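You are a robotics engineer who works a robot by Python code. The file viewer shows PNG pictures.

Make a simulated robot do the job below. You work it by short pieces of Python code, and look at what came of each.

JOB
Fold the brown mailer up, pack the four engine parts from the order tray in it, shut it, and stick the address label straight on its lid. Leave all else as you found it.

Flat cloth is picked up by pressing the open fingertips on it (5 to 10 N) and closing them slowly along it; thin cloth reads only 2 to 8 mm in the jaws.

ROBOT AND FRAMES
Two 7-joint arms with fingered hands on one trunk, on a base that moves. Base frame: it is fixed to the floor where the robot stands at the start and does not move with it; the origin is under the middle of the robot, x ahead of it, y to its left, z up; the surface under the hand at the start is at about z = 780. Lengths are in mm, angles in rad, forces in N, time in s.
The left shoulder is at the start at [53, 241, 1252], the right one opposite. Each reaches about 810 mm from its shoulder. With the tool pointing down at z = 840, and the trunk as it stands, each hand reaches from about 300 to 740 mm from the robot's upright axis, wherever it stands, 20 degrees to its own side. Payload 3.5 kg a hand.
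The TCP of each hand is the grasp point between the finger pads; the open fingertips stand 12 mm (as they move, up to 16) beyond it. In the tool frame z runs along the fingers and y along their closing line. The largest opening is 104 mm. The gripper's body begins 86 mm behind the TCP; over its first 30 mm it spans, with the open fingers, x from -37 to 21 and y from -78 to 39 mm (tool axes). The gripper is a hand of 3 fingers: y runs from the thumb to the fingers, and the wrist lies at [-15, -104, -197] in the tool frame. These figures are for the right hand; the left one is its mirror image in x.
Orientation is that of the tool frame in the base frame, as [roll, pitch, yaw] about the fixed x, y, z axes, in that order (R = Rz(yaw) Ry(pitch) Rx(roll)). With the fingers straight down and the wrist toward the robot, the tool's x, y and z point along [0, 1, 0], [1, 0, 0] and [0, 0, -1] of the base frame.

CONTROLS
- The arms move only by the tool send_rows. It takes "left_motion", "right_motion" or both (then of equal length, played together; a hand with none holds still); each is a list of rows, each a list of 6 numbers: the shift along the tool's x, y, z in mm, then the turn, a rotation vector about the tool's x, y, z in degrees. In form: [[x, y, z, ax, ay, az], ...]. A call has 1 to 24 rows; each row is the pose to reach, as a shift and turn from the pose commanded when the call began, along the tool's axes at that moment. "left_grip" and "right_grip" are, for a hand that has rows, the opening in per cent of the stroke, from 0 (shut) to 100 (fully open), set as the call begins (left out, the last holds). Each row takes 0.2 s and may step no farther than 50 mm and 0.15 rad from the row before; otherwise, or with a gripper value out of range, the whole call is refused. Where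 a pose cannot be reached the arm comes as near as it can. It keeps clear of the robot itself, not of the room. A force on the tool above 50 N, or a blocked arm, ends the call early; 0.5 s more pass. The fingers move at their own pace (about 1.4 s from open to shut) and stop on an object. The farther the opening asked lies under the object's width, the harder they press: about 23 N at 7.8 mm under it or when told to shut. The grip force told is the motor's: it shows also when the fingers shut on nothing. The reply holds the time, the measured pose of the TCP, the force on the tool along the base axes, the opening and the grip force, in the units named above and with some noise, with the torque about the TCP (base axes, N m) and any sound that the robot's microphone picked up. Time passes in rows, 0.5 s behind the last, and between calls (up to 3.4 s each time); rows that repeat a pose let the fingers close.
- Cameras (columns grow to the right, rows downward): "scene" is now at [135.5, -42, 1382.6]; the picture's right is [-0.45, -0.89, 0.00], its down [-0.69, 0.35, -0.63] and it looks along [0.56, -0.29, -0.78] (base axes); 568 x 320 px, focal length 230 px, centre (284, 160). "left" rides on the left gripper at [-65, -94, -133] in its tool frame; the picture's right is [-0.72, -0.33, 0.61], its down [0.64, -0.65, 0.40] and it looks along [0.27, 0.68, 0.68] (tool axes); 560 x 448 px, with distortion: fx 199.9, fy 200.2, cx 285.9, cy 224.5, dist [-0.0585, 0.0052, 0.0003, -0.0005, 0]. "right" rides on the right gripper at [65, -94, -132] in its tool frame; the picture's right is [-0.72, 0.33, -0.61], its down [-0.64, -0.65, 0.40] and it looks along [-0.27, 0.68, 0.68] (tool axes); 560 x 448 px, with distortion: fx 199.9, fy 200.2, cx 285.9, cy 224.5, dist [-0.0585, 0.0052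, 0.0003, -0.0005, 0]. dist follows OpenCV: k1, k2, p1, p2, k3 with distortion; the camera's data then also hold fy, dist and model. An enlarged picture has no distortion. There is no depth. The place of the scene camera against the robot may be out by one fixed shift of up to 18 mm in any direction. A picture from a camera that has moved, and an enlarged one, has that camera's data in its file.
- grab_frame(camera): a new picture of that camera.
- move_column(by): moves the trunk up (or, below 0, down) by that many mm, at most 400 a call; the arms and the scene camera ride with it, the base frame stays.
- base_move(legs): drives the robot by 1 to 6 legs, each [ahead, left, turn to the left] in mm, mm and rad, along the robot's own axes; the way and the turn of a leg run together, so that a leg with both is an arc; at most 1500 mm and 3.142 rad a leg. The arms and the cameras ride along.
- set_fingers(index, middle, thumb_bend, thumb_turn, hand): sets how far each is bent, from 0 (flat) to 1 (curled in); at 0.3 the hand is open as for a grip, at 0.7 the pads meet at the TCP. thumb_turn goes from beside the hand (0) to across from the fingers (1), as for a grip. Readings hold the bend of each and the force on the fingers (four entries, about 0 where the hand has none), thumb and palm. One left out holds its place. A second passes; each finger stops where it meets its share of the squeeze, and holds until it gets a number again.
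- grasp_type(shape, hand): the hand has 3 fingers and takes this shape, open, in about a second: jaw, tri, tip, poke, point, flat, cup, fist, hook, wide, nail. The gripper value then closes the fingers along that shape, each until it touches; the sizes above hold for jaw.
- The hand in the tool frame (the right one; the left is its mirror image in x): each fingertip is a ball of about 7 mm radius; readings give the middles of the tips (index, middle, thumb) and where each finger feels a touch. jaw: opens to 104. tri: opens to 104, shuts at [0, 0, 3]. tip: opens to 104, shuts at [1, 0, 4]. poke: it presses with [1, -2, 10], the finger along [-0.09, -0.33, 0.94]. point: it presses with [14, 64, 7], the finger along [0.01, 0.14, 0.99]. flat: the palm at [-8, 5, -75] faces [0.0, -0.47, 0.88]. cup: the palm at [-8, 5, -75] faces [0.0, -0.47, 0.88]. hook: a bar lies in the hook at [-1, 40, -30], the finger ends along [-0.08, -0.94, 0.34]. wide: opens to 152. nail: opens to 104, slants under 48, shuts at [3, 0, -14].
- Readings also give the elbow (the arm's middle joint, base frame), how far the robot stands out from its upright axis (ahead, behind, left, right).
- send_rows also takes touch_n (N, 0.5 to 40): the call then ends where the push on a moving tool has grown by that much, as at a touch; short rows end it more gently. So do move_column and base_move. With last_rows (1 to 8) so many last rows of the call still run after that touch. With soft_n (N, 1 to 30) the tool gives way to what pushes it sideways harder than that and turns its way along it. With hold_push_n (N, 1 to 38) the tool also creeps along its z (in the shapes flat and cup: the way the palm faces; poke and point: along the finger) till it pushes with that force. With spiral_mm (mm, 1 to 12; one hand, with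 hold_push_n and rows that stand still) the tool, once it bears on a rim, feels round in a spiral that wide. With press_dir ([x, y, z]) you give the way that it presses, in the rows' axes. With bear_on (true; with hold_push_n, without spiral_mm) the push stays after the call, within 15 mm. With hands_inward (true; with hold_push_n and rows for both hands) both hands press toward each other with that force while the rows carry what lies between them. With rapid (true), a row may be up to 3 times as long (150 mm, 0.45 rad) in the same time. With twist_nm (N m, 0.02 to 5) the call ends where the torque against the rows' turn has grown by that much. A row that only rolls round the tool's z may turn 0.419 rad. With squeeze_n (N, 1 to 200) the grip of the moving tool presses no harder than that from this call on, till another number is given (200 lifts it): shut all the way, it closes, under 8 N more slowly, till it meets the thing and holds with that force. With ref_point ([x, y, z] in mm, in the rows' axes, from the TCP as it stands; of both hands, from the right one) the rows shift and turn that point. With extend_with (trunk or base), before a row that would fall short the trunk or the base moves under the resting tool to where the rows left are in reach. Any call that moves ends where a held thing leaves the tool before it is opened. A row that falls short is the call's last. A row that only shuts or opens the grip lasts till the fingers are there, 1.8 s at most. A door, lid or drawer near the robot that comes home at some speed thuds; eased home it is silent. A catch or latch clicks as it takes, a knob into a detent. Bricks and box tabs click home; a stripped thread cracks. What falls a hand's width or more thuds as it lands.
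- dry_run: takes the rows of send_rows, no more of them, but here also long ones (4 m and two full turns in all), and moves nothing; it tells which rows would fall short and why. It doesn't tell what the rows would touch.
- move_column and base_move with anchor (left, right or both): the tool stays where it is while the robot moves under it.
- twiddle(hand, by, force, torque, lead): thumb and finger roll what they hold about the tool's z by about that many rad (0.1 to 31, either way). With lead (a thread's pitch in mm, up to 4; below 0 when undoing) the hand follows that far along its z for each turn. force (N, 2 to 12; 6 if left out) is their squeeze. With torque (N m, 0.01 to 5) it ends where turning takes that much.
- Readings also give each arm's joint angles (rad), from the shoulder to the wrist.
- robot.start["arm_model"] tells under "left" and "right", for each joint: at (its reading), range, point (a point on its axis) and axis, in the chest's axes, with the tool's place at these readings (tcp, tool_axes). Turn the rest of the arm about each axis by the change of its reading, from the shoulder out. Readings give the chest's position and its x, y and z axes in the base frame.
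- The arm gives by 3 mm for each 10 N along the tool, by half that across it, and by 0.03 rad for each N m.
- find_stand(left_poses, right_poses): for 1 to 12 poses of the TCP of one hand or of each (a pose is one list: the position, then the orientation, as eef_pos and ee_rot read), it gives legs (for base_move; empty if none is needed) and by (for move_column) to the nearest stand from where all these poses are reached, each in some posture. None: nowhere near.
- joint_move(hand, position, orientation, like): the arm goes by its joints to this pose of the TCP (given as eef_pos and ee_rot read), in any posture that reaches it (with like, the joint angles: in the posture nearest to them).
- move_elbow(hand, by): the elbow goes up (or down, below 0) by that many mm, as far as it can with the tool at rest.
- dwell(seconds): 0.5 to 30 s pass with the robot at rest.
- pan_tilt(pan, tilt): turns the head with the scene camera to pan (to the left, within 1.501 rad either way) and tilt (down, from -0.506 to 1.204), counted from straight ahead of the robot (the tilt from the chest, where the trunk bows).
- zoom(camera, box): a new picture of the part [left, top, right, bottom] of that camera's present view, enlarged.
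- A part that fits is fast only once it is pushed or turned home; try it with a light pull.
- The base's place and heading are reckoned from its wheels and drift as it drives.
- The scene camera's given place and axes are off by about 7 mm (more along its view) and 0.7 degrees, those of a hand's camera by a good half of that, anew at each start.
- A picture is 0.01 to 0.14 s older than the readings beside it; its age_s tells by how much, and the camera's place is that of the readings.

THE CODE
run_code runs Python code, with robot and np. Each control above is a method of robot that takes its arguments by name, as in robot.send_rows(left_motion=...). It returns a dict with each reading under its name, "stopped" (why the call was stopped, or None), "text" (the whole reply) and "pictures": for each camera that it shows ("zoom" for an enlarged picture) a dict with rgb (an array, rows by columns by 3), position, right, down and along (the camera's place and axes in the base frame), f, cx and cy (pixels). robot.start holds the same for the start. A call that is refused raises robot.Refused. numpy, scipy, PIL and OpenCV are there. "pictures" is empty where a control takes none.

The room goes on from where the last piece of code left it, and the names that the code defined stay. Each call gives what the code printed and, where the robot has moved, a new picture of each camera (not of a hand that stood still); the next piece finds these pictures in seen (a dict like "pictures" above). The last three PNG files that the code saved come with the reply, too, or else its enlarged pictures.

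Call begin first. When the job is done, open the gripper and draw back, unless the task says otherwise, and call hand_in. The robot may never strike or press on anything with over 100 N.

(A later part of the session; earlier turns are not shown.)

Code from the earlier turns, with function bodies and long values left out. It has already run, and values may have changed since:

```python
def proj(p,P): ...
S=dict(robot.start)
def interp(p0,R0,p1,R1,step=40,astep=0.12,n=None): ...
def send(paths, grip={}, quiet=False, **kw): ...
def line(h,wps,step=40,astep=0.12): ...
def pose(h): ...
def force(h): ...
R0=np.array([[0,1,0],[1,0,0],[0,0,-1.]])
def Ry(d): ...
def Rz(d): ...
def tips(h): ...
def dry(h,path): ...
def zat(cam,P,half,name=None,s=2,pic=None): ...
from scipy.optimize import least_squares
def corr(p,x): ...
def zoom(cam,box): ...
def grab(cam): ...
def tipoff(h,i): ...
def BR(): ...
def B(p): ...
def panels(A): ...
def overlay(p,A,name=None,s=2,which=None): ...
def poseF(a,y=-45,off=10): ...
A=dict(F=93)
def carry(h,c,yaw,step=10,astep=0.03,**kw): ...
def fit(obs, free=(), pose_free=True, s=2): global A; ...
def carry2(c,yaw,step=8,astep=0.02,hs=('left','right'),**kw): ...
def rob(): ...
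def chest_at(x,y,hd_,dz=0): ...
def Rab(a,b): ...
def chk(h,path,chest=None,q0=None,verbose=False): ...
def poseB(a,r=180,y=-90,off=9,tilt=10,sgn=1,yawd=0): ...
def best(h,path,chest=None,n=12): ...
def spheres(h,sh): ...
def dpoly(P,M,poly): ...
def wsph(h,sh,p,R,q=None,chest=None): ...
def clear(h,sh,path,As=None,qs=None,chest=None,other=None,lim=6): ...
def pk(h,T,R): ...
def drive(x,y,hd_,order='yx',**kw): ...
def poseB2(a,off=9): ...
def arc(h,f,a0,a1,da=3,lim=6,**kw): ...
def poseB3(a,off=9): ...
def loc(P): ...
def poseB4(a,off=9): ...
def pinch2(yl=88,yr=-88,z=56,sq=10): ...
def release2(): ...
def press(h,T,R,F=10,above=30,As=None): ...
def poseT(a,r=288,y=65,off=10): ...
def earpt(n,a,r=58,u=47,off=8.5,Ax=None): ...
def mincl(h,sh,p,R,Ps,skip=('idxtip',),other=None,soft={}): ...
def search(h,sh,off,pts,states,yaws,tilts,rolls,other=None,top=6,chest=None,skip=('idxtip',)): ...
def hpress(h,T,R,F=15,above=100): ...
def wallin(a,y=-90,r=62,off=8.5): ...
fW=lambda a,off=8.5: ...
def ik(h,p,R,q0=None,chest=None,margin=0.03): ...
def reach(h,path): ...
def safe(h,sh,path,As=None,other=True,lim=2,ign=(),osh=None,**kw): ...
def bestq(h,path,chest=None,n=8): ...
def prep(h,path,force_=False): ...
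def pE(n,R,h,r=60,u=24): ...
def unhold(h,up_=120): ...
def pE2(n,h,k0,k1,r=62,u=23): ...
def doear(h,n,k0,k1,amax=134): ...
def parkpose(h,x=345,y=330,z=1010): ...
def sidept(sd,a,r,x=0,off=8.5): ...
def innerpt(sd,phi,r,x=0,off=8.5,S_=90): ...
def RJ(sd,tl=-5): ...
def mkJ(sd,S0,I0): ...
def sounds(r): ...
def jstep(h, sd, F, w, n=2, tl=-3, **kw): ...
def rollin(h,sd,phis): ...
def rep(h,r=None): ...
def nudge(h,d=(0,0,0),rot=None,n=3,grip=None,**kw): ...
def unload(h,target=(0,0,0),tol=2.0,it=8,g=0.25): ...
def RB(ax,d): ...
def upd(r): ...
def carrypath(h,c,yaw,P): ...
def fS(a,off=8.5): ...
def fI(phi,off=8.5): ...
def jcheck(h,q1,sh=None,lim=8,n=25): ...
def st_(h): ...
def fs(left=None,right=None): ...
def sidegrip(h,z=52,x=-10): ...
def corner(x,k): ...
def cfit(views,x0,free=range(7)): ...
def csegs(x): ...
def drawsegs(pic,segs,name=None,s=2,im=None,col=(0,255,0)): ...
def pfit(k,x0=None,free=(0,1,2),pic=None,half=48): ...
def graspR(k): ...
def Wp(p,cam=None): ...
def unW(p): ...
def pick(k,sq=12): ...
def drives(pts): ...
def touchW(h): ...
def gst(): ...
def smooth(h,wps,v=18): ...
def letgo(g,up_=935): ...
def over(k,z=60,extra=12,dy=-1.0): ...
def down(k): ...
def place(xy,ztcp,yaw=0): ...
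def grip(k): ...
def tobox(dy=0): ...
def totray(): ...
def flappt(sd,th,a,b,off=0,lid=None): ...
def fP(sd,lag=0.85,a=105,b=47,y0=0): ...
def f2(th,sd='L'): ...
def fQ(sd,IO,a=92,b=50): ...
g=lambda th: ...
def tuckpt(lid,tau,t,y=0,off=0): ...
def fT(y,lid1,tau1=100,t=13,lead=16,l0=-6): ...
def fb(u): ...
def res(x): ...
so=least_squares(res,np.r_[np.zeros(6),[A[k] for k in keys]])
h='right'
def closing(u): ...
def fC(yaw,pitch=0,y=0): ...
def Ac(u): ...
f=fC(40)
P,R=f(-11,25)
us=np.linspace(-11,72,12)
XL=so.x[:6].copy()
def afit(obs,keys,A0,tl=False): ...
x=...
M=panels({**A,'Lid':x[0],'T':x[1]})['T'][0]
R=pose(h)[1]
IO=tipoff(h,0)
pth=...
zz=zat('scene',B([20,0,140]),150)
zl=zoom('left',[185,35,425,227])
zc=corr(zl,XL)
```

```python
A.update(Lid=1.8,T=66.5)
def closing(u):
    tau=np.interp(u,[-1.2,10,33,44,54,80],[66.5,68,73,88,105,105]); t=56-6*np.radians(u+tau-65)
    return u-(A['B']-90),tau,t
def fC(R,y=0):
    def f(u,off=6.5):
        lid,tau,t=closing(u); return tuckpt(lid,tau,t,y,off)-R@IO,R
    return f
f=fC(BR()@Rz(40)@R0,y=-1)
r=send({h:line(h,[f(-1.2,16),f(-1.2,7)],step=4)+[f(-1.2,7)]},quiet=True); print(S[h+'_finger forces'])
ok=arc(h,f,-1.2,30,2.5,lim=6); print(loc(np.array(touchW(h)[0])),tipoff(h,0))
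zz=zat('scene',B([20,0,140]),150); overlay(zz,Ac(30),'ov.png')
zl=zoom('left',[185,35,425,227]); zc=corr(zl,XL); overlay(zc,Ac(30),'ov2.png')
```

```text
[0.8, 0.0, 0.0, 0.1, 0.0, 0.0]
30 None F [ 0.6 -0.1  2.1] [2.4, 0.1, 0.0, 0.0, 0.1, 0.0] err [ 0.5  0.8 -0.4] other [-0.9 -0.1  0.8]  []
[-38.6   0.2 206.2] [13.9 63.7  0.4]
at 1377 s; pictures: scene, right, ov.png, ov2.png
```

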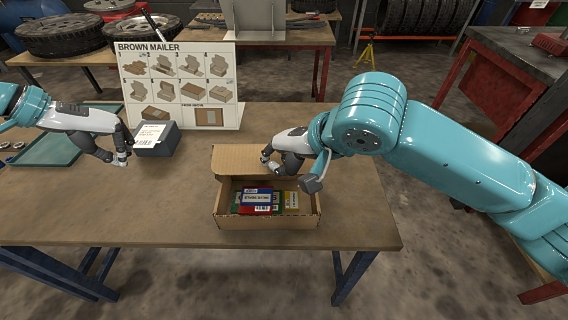

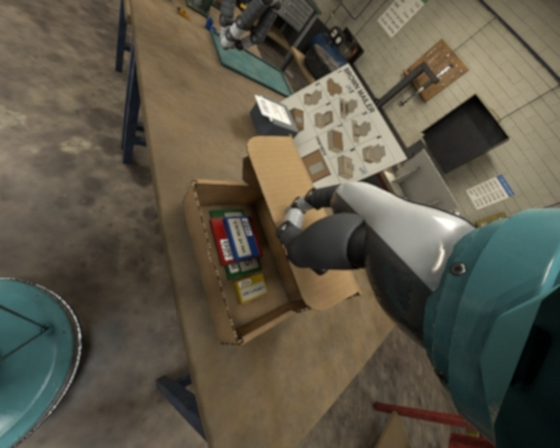

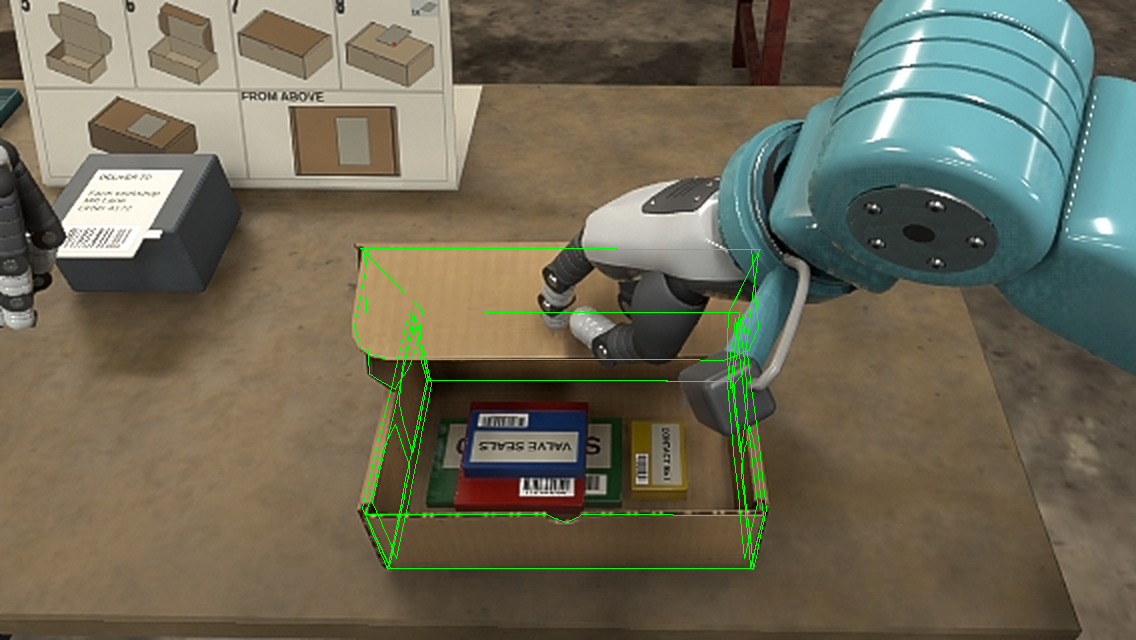

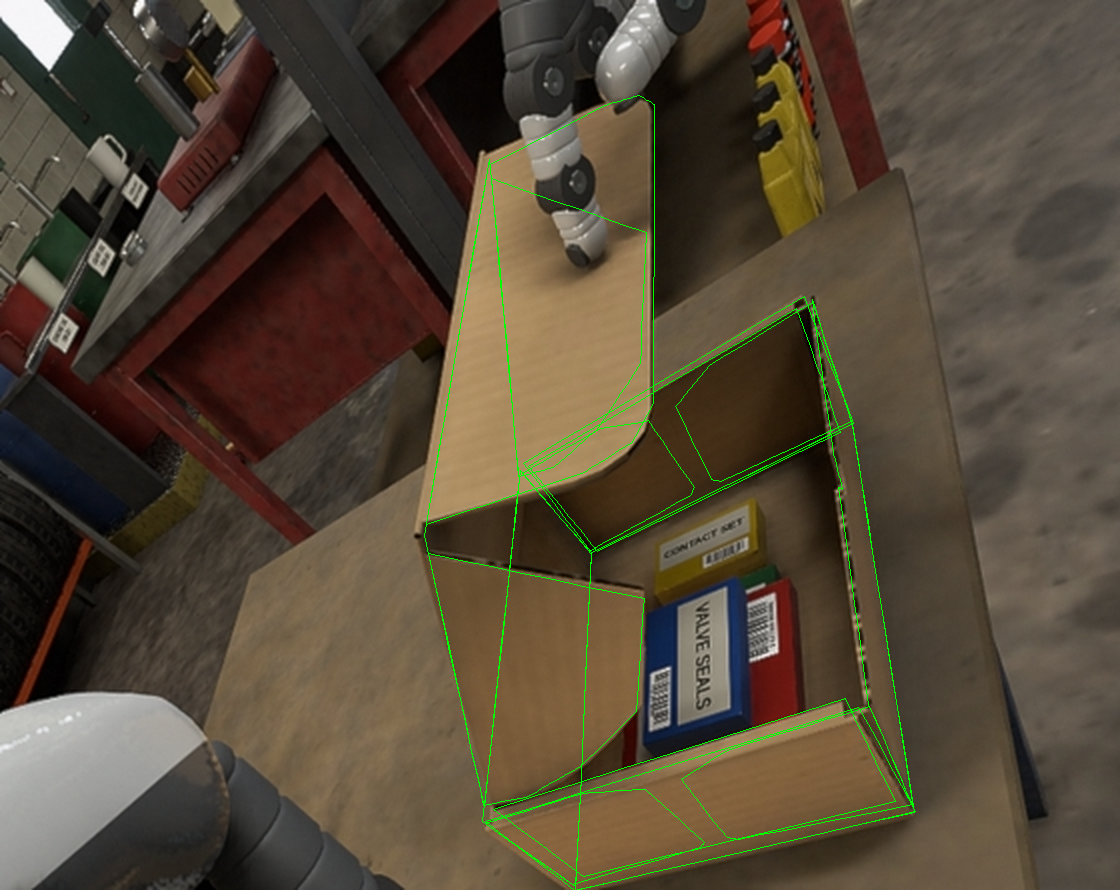

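```python
ok=arc(h,f,30,42,1.5,lim=7); print(loc(np.array(touchW(h)[0])),tipoff(h,0))
zz=zat('scene',B([0,0,100]),120); overlay(zz,Ac(42),'ov.png')
zl=zoom('left',[215,60,425,228]); zc=corr(zl,XL); overlay(zc,Ac(42),'ov2.png')
zr=zat('right',B([10,-60,100]),110,'r.png')
```

```text
42 None F [-1.7  0.7  1.9] [3.3, 0.1, 0.1, 0.0, 0.0, 0.0] err [-2.6  0.4  1.3] other [-0.5  0.4  0.2]  []
[-60.5   0.3 166.8] [13.6 62.5  1. ]
at 1380 s; pictures: scene, right, ov.png, ov2.png, r.png
```

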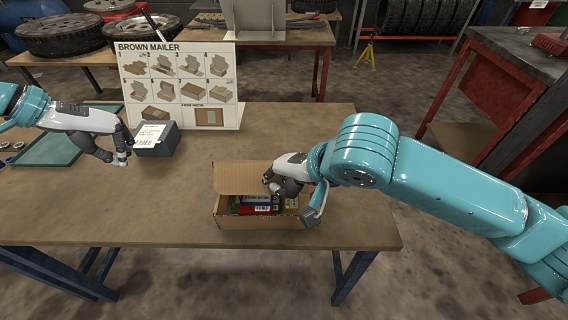

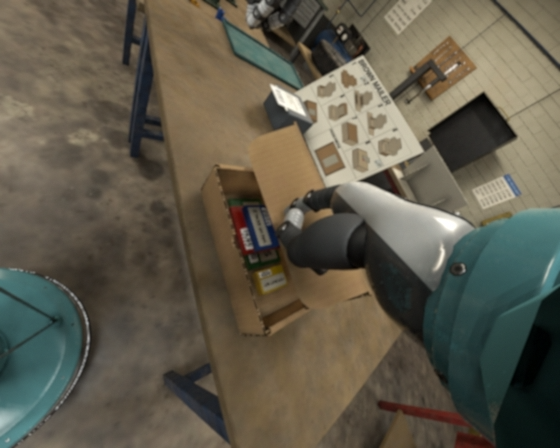

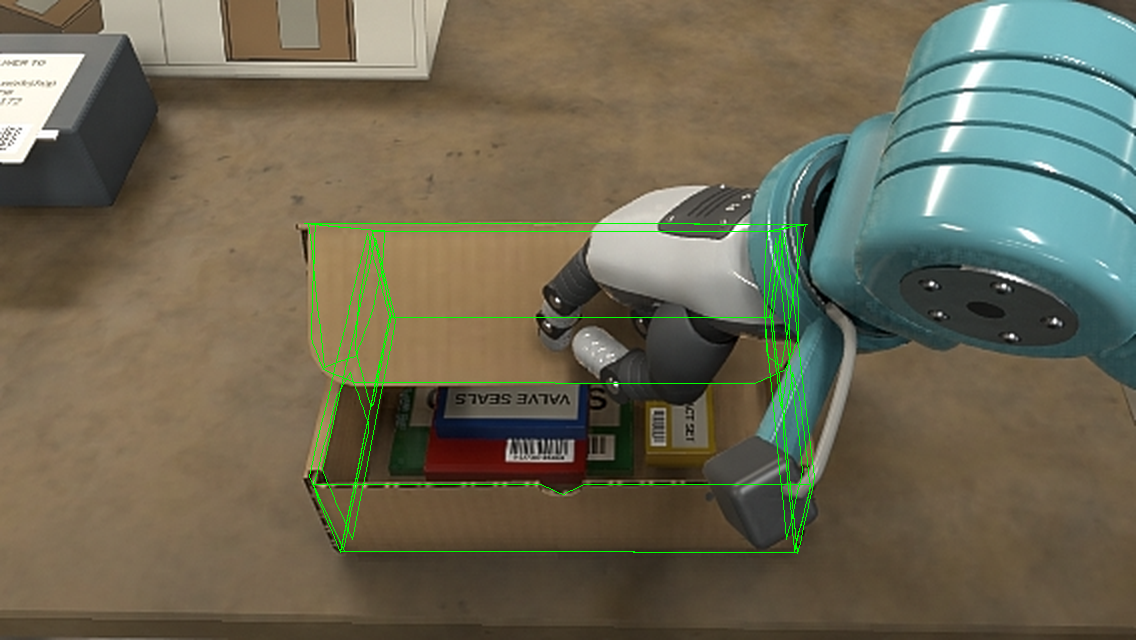

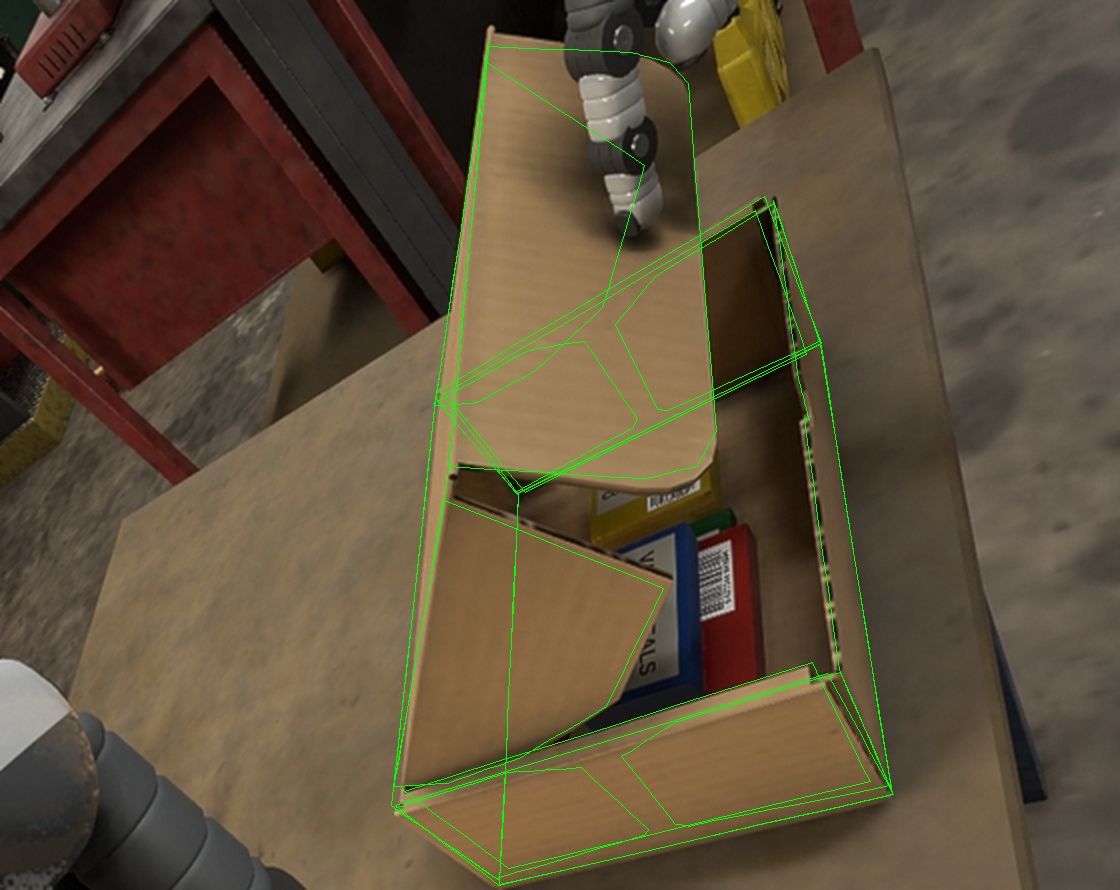

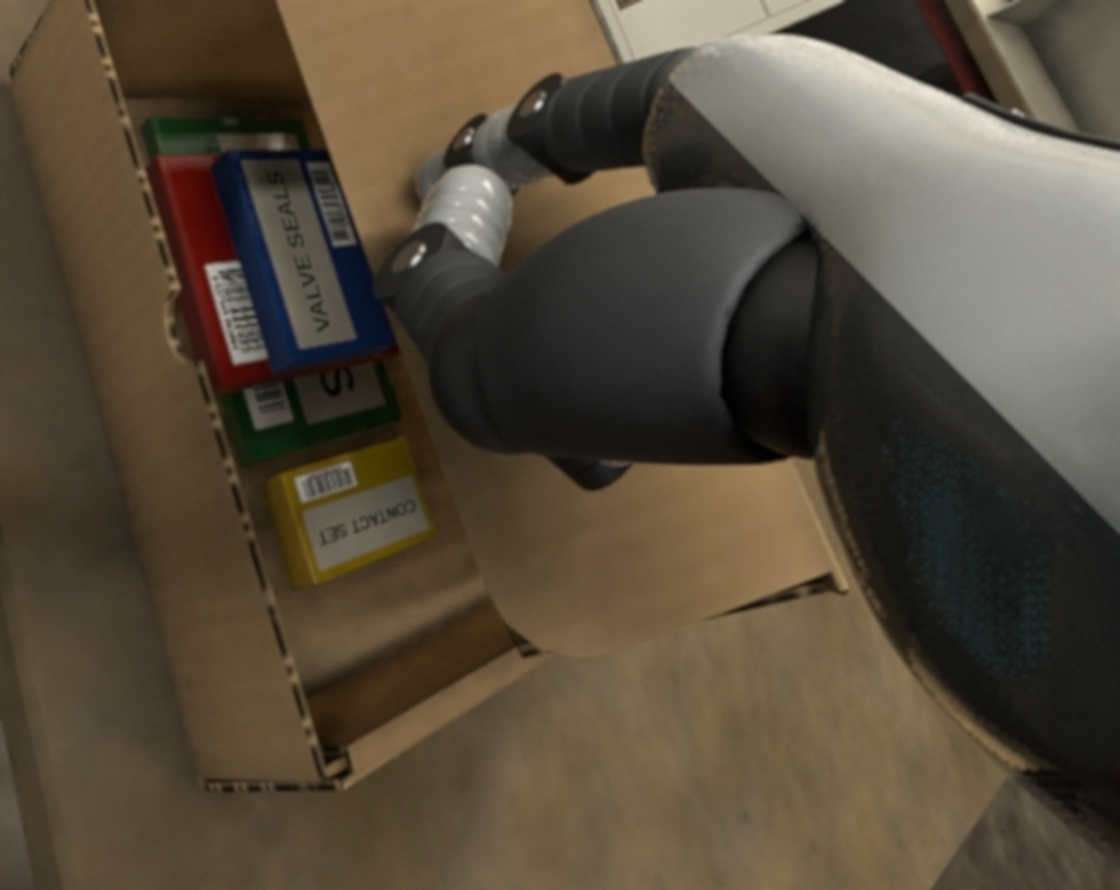

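```python
A.update(Ac(42))
Rb=BR()@Ry(8)@Rz(-82)@R0
def mind(hh,sh,p,R,k='B'):
    n,P,r=wsph(hh,sh,p,R); M,poly=panels(A)[k]; d=dpoly(P,M,poly)-r; i=d.argmin(); return round(d[i],1),n[i]
for x in(100,104,108): print(x,mind('left','shut',B([x,40,50]),Rb),mind('left','shut',B([x,40,50]),Rb,'Lid'))
safe('left','shut',line('left',[(B([60,230,215]),BR()@Rz(-70)@R0),(B([122,120,170]),Rb),(B([116,40,120]),Rb),(B([114,40,50]),Rb)],step=30),lim=3)
p0,R=pose('left')
r=send({'left':interp(p0,R,B([96,40,50]),R,step=1.5)},touch_n=1.3,quiet=True); print(r['stopped'],loc(pose('left')[0]),S['left_finger forces'],force('left'),force('right'),S['right_finger forces'])
zz=zat('scene',B([0,0,100]),120); overlay(zz,Ac(42),'ov.png')
```

```text
100 (np.float64(2.6), 'idx') (np.float64(2.9), 'idx')
104 (np.float64(6.6), 'idx') (np.float64(6.9), 'idx')
108 (np.float64(10.6), 'idx') (np.float64(10.9), 'idx')
None [97.  40.6 50.7] [0.1, 0.0, 0.0, 0.0, 0.0, 0.0] [-0.6  0.7  0. ] [-0.8 -0.7  1.7] [2.2, 0.0, 0.1, 0.0, 0.1, 0.0]
at 1386 s; pictures: scene, right, left, ov.png
```

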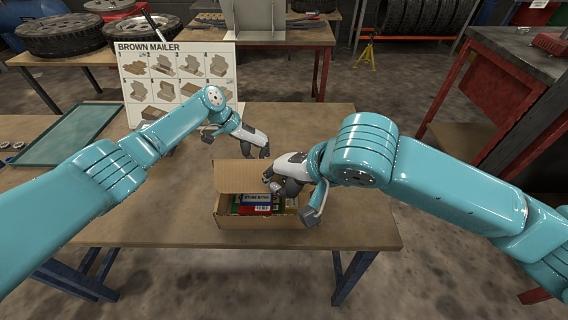

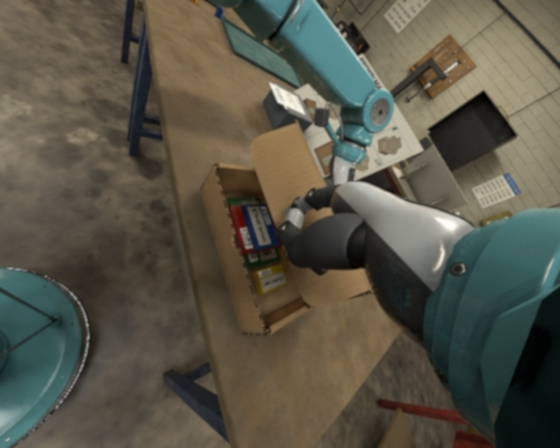

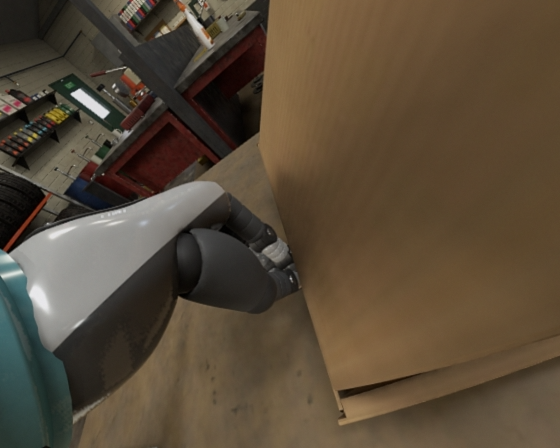

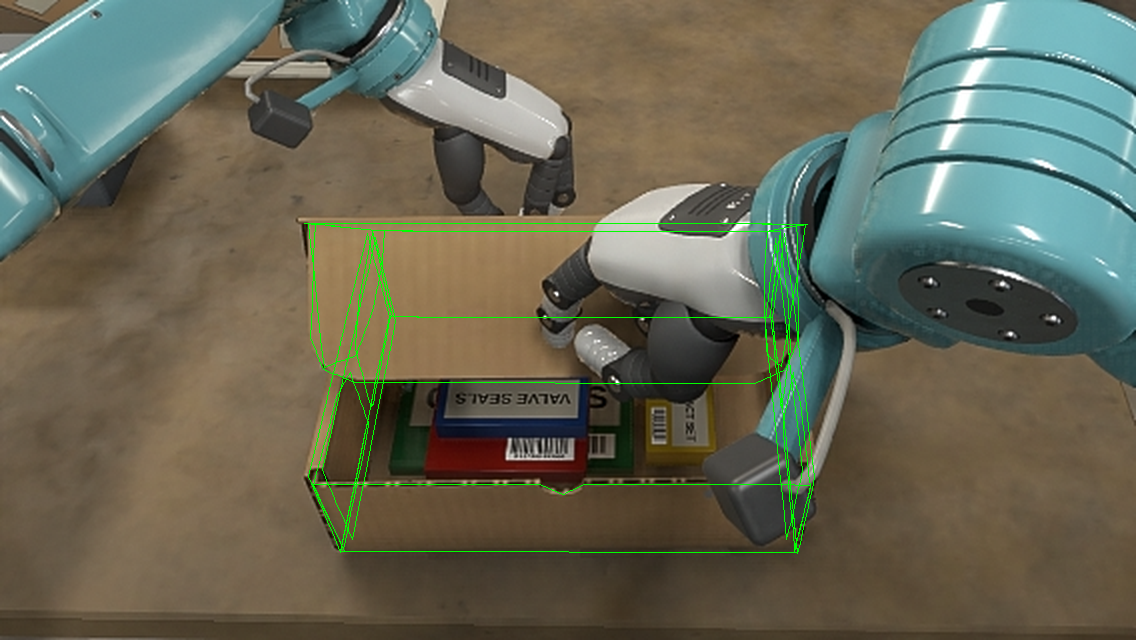

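```python
p0,R=pose('left')
r=send({'left':interp(p0,R,B([92,40,50]),R,step=1.0)},touch_n=1.2,quiet=True); print(r['stopped'],loc(pose('left')[0]),S['left_finger forces'],force('left'))
IO=tipoff(h,0)
ok=arc(h,f,42,55,1.2,lim=9); print(loc(np.array(touchW(h)[0])),tipoff(h,0),S['left_finger forces'])
zz=zat('scene',B([0,0,100]),120); overlay(zz,Ac(55),'ov.png')
zr=zat('right',B([-50,-20,100]),130,'r.png')
```

```text
stopped in row 5 (left hand): the force on the tool changed by as much as was asked; the commanded pose now lies on the row's line, as far along as the tool got [94.6 39.8 51.4] [0.1, 0.0, 0.0, 0.1, 0.1, 0.0] [ 1.3 -0.4  1.3]
55 None F [-2.2 -1.4  2.5] [3.1, 0.0, 0.1, 0.0, 0.1, 0.1] err [ 1.5 -0.9 -0.5] other [ 1.9  0.4 -0.2]  []
[-56.2  -0.6 120.4] [12.  61.1  0.2] [0.1, 0.0, 0.0, 0.1, 0.1, 0.0]
at 1391 s; pictures: scene, right, ov.png, r.png
```

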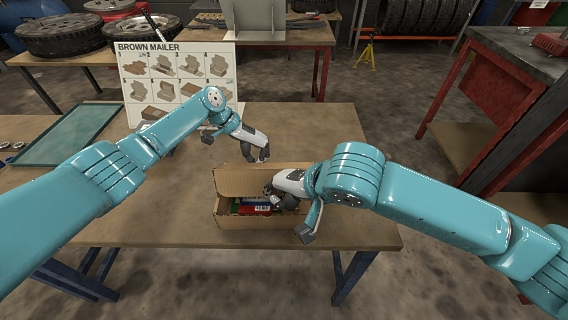

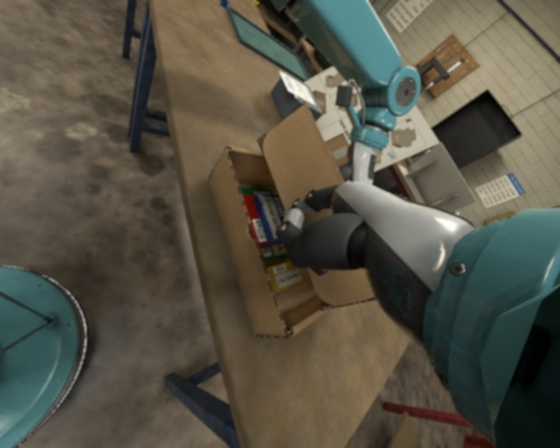

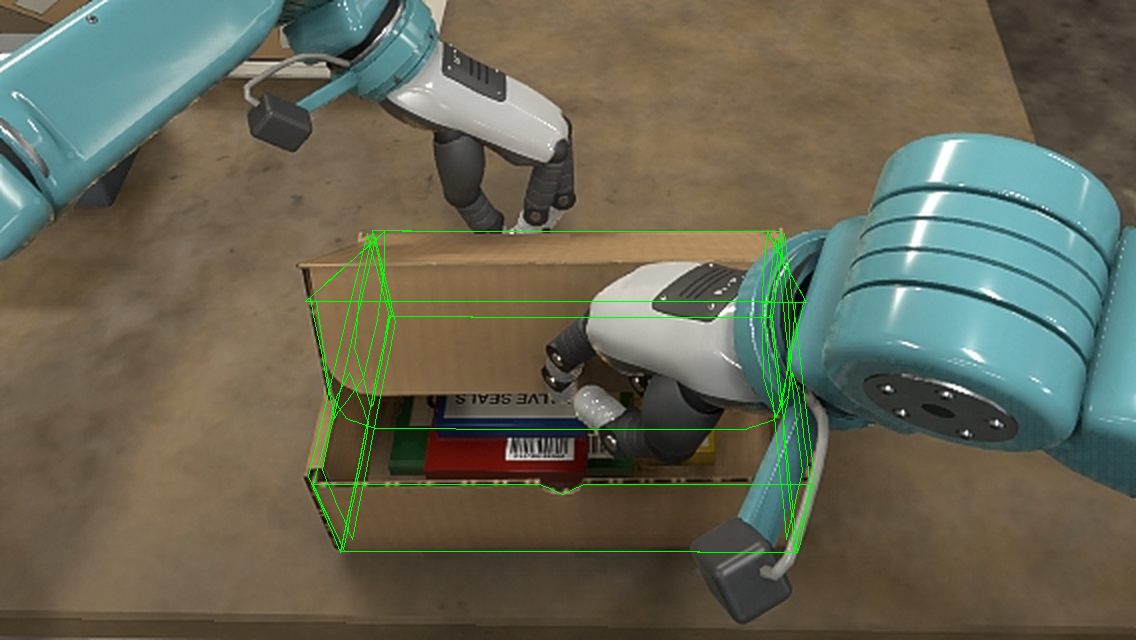

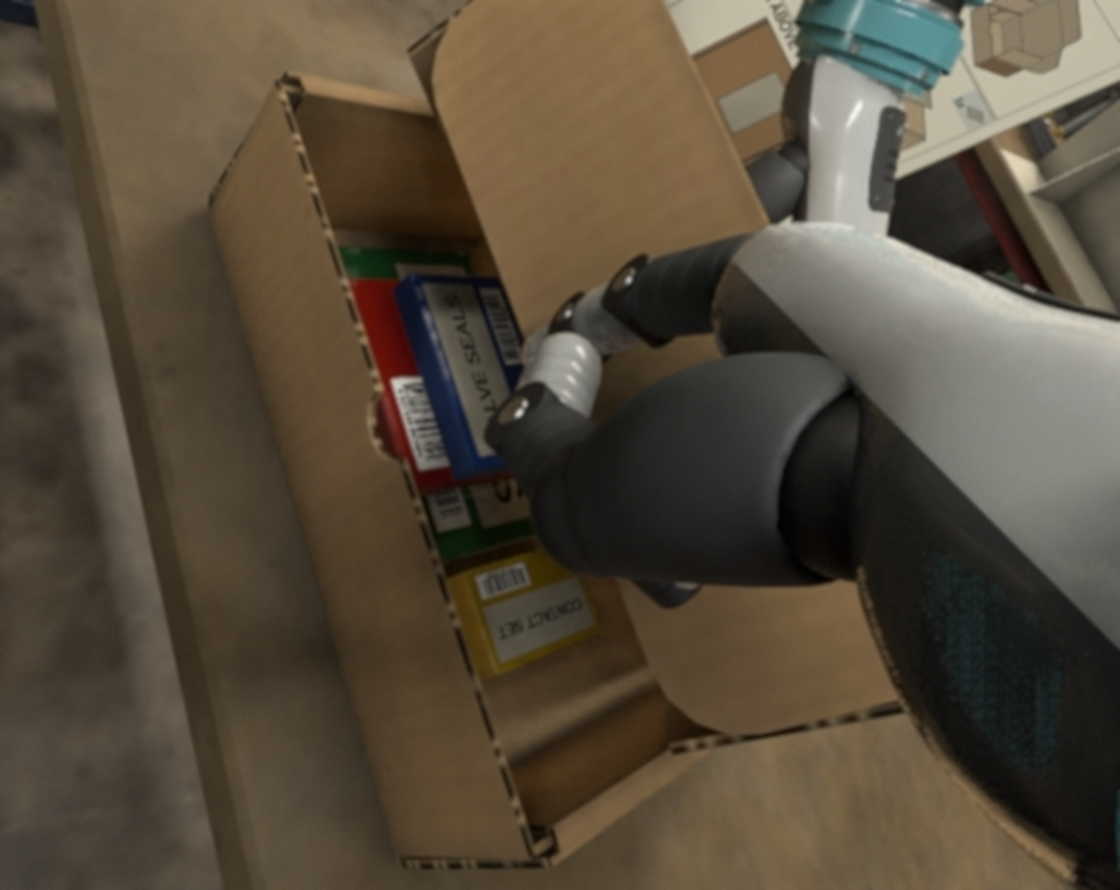

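```python
x=afit([(zz,'Lid',(159,None),(450,264)),(zz,'T',(72,None),(450,394))],['Lid','T'],Ac(55))
A.update(Lid=x[0],T=x[1]); M=panels(A)['T'][0]; print(np.linalg.inv(M)@np.r_[tips(h)[0],1],np.linalg.inv(M)@np.r_[touchW(h)[0],1])
pp=grab('scene'); za=zat('scene',B([0,115,90]),45,'a.png',pic=pp)
zb=zat('left',B([10,115,85]),150,'b.png')
zr=zat('right',B([-10,-115,85]),70,'r.png')
```

```text
{'Lid': np.float64(51.7), 'T': np.float64(111.5)} [ 0. -0.]
[62.4 -3.1 -9.9  1. ] [66.  -0.6 -0.4  1. ]
at 1391 s; pictures: a.png, b.png, r.png
```

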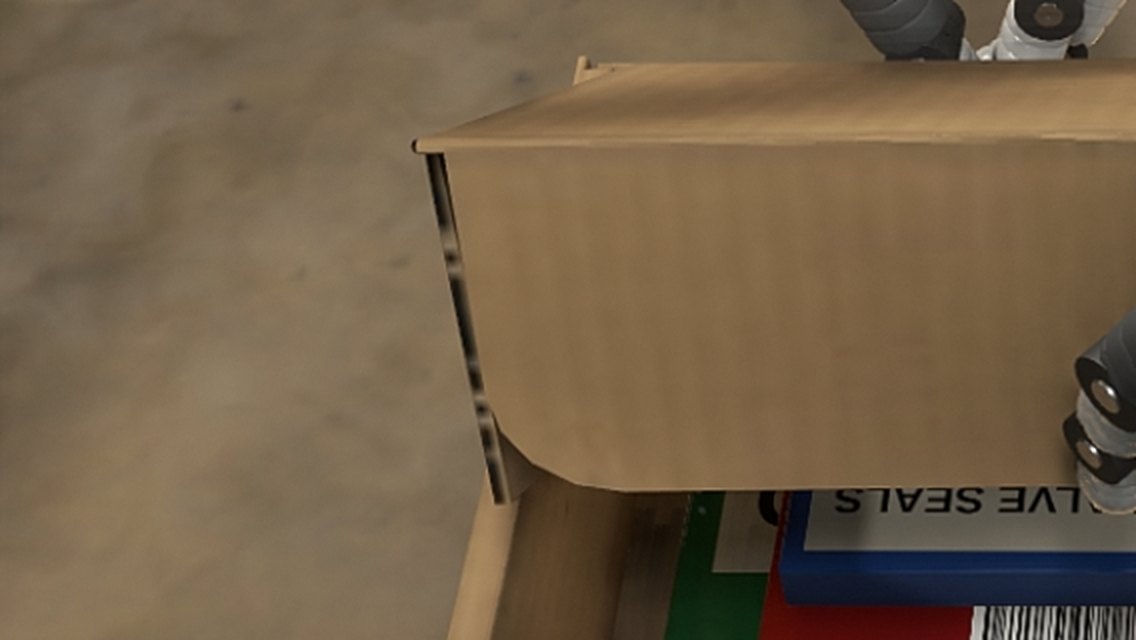

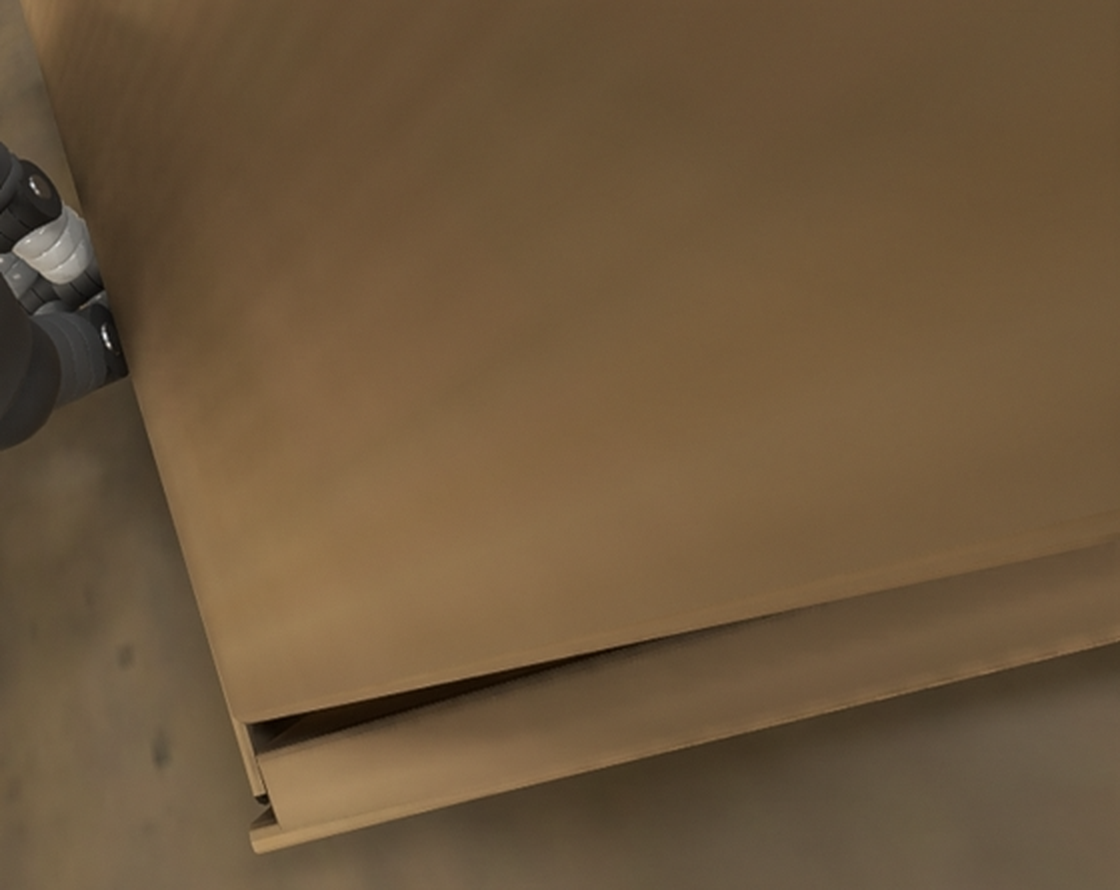

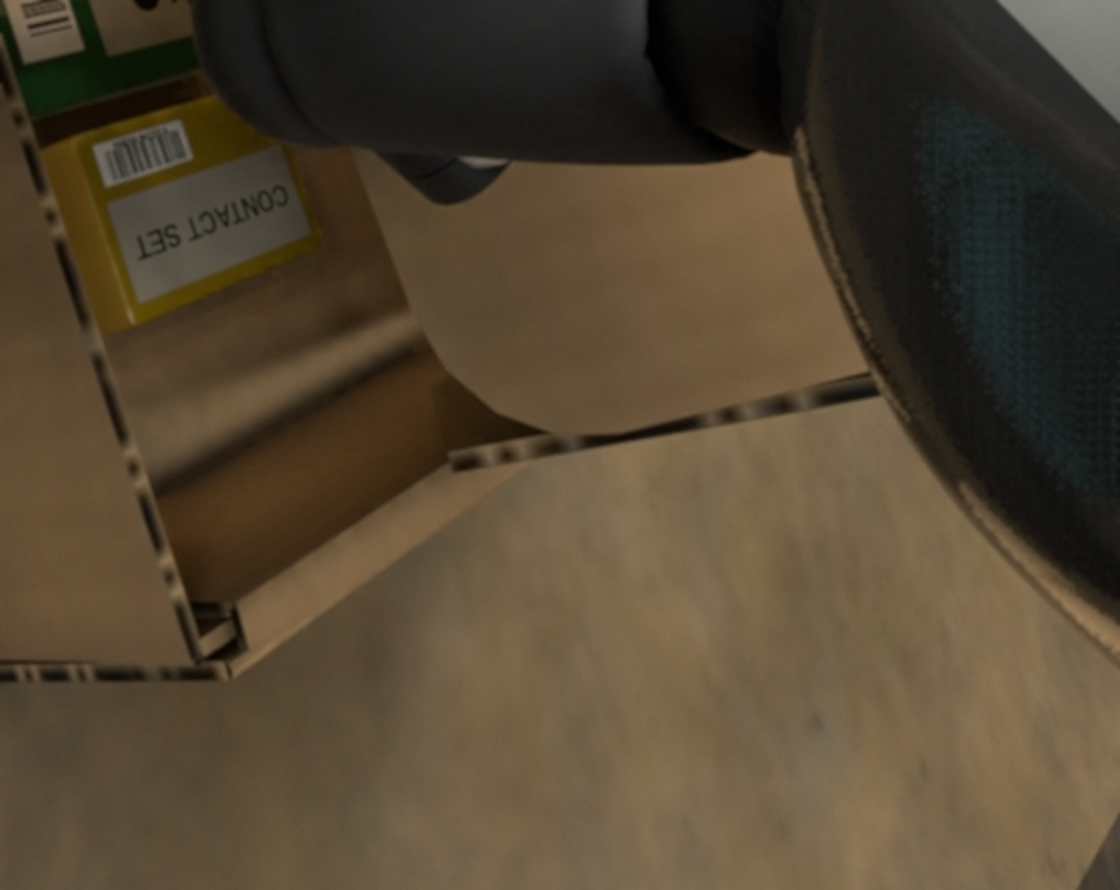

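```python
def lidpt(u,a,y,off=0):
    M=panels({**A,'Lid':u-(A['B']-90)})['Lid'][0]; return (M@[a,y,-off,1])[:3]
RL=BR()@Ry(6)@Rz(-80)@R0; LO=tipoff('left',0); print(LO,[tipoff('left',i) for i in(1,2)])
def fL(u,off=8.5,a=122,y=58): return lidpt(u,a-6*np.radians(u-49),y,off)-RL@LO,RL
u0=A['Lid']+A['B']-90; print(u0,mind('left','shut',*fL(u0),'Lid'))
p0,R=pose('left')
safe('left','shut',line('left',[(p0+BR()@[8,0,6],None),(B([108,50,130]),RL),(B([75,58,185]),RL),fL(u0,30),fL(u0,14)],step=18),lim=0.1,ign=('/B',))
print(force('right'),S['right_finger forces'],S['left_finger forces'])
zz=zat('scene',B([0,0,100]),120); overlay(zz,A,'ov.png')
```

```text
[-5.9  1.4  4.3] [array([10.9,  0.2,  2.8]), array([ 0.6, -4. ,  2.5])]
48.68679112574864 (np.float64(2.6), 'idxtip')
[-10.3  -4.6  -5.5] [12.7, 0.0, 0.0, 0.1, 0.0, 0.0] [30.2, 0.1, 0.1, 0.0, 0.0, 0.1]
at 1394 s; pictures: scene, right, left, ov.png
```

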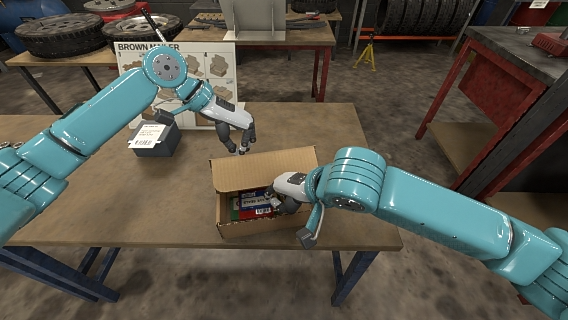

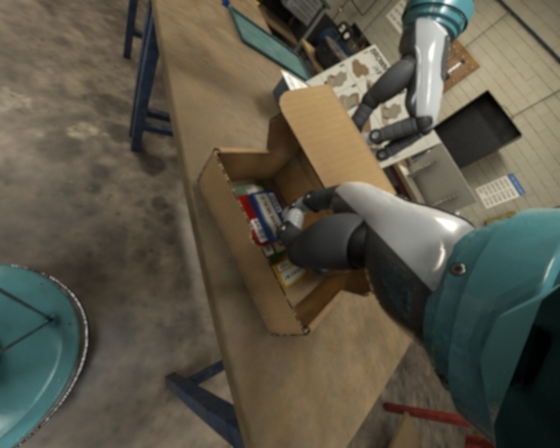

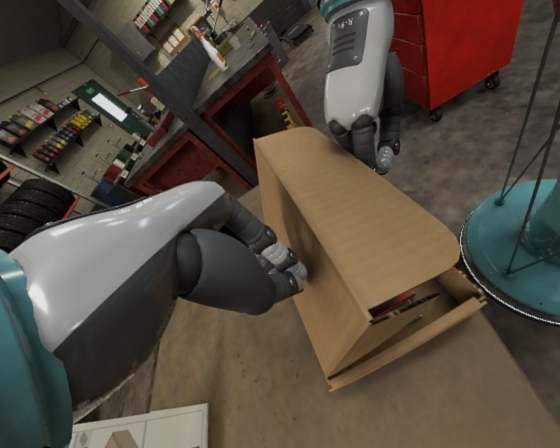

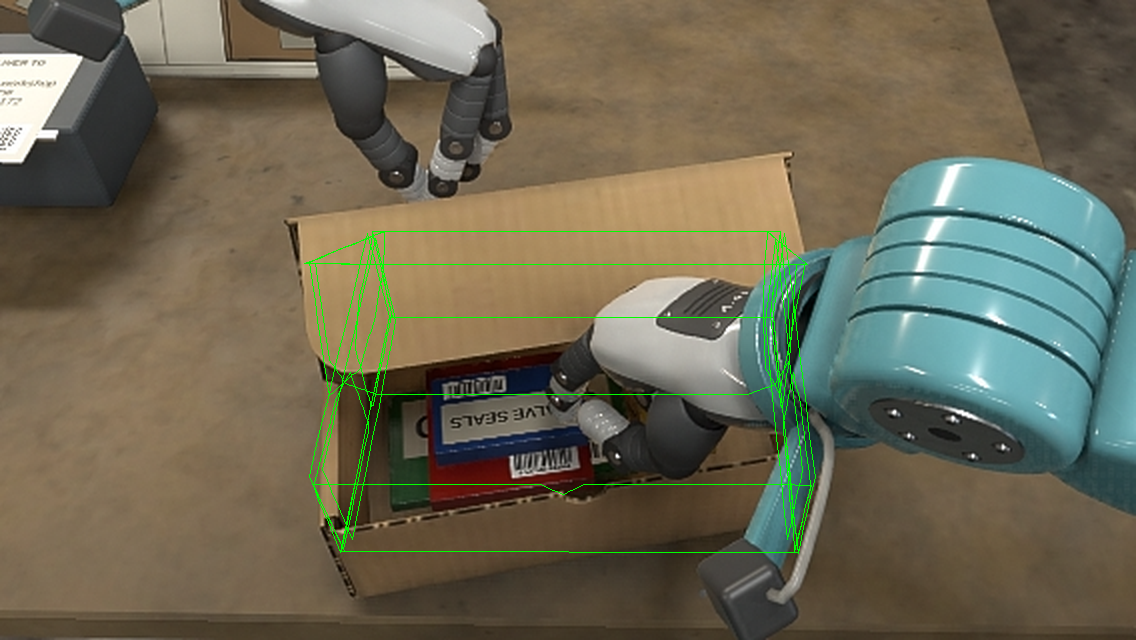

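```python
print(force('left'),touchW('left'),touchW('right'))
p0,R=pose('left'); d=BR()@np.array([0.9,0,0.45])
r=send({'left':[(p0+d*s,R) for s in(3,6,10,15,20,26,32,38,38)]},quiet=True)
print(force('left'),S['left_finger forces'],force('right'),S['right_finger forces'],loc(pose('left')[0]))
zz=zat('scene',B([0,0,110]),130,'a.png')
```

```text
[13.2  3.4 13.7] [[421.3, 70.9, 956.1], None, None] [[335.3, -2.4, 962.5], None, None]
[-0.7 -0.   0.1] [0.0, 0.1, 0.0, 0.1, 0.0, 0.0] [0.1 0.3 0.3] [0.0, 0.0, 0.0, 0.0, 0.1, 0.0] [ 44.5  60.7 188.4]
at 1396 s; pictures: scene, right, left, a.png
```

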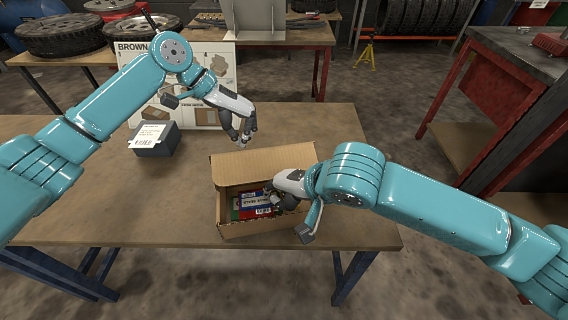

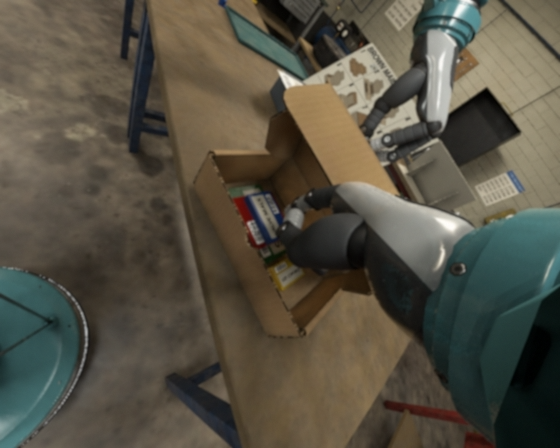

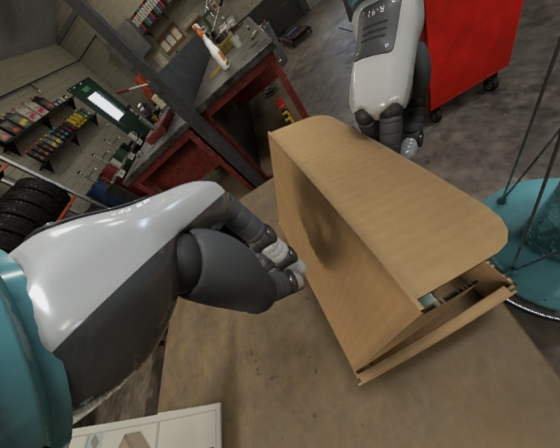

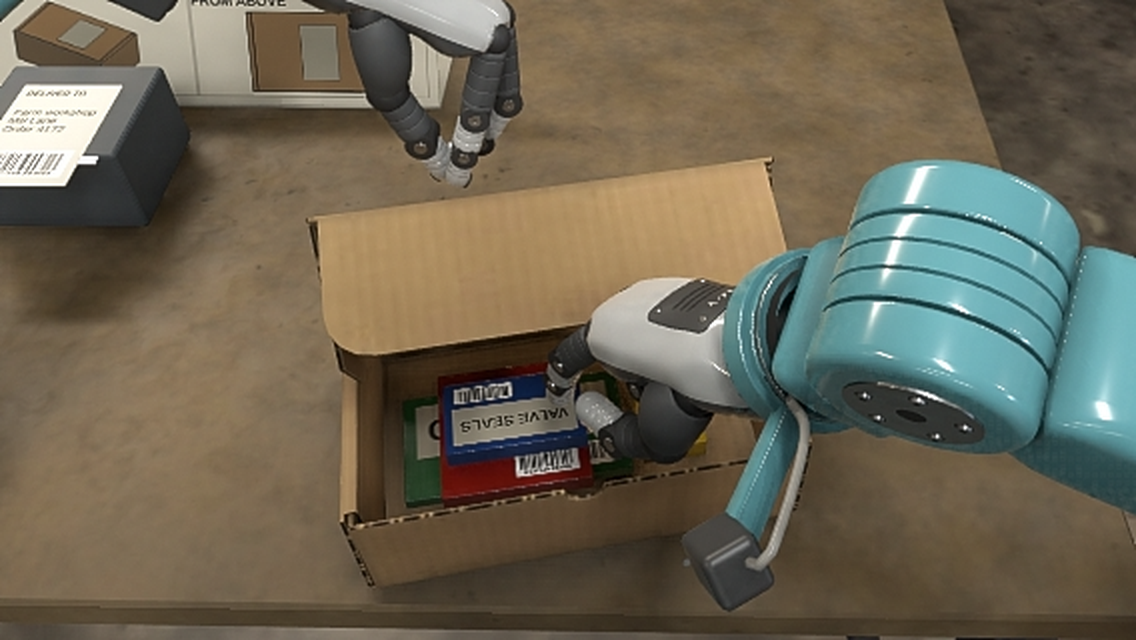

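```python
p0,R=pose('right'); r=send({'right':line('right',[(p0+[-25,-10,5],None),(p0+[-40,-120,60],None),(p0+[-20,-200,90],None)],step=25)},quiet=True); print(r['stopped'],force('right'))
p0,R=pose('left'); r=send({'left':line('left',[(p0+[10,0,70],None),(np.array([430,220,1050.]),None),(np.array([378,301,1000.]),Rz(-60)@R0)],step=30)},quiet=True); print(r['stopped'],force('left'))
zz=zat('scene',B([0,0,110]),130,'a.png')
zl=zat('left',B([10,0,110]),115,'b.png')
```

```text
None [-0.   0.4  0.4]
None [ 1.3 -0.2 -0.1]
at 1402 s; pictures: scene, right, left, a.png, b.png
```

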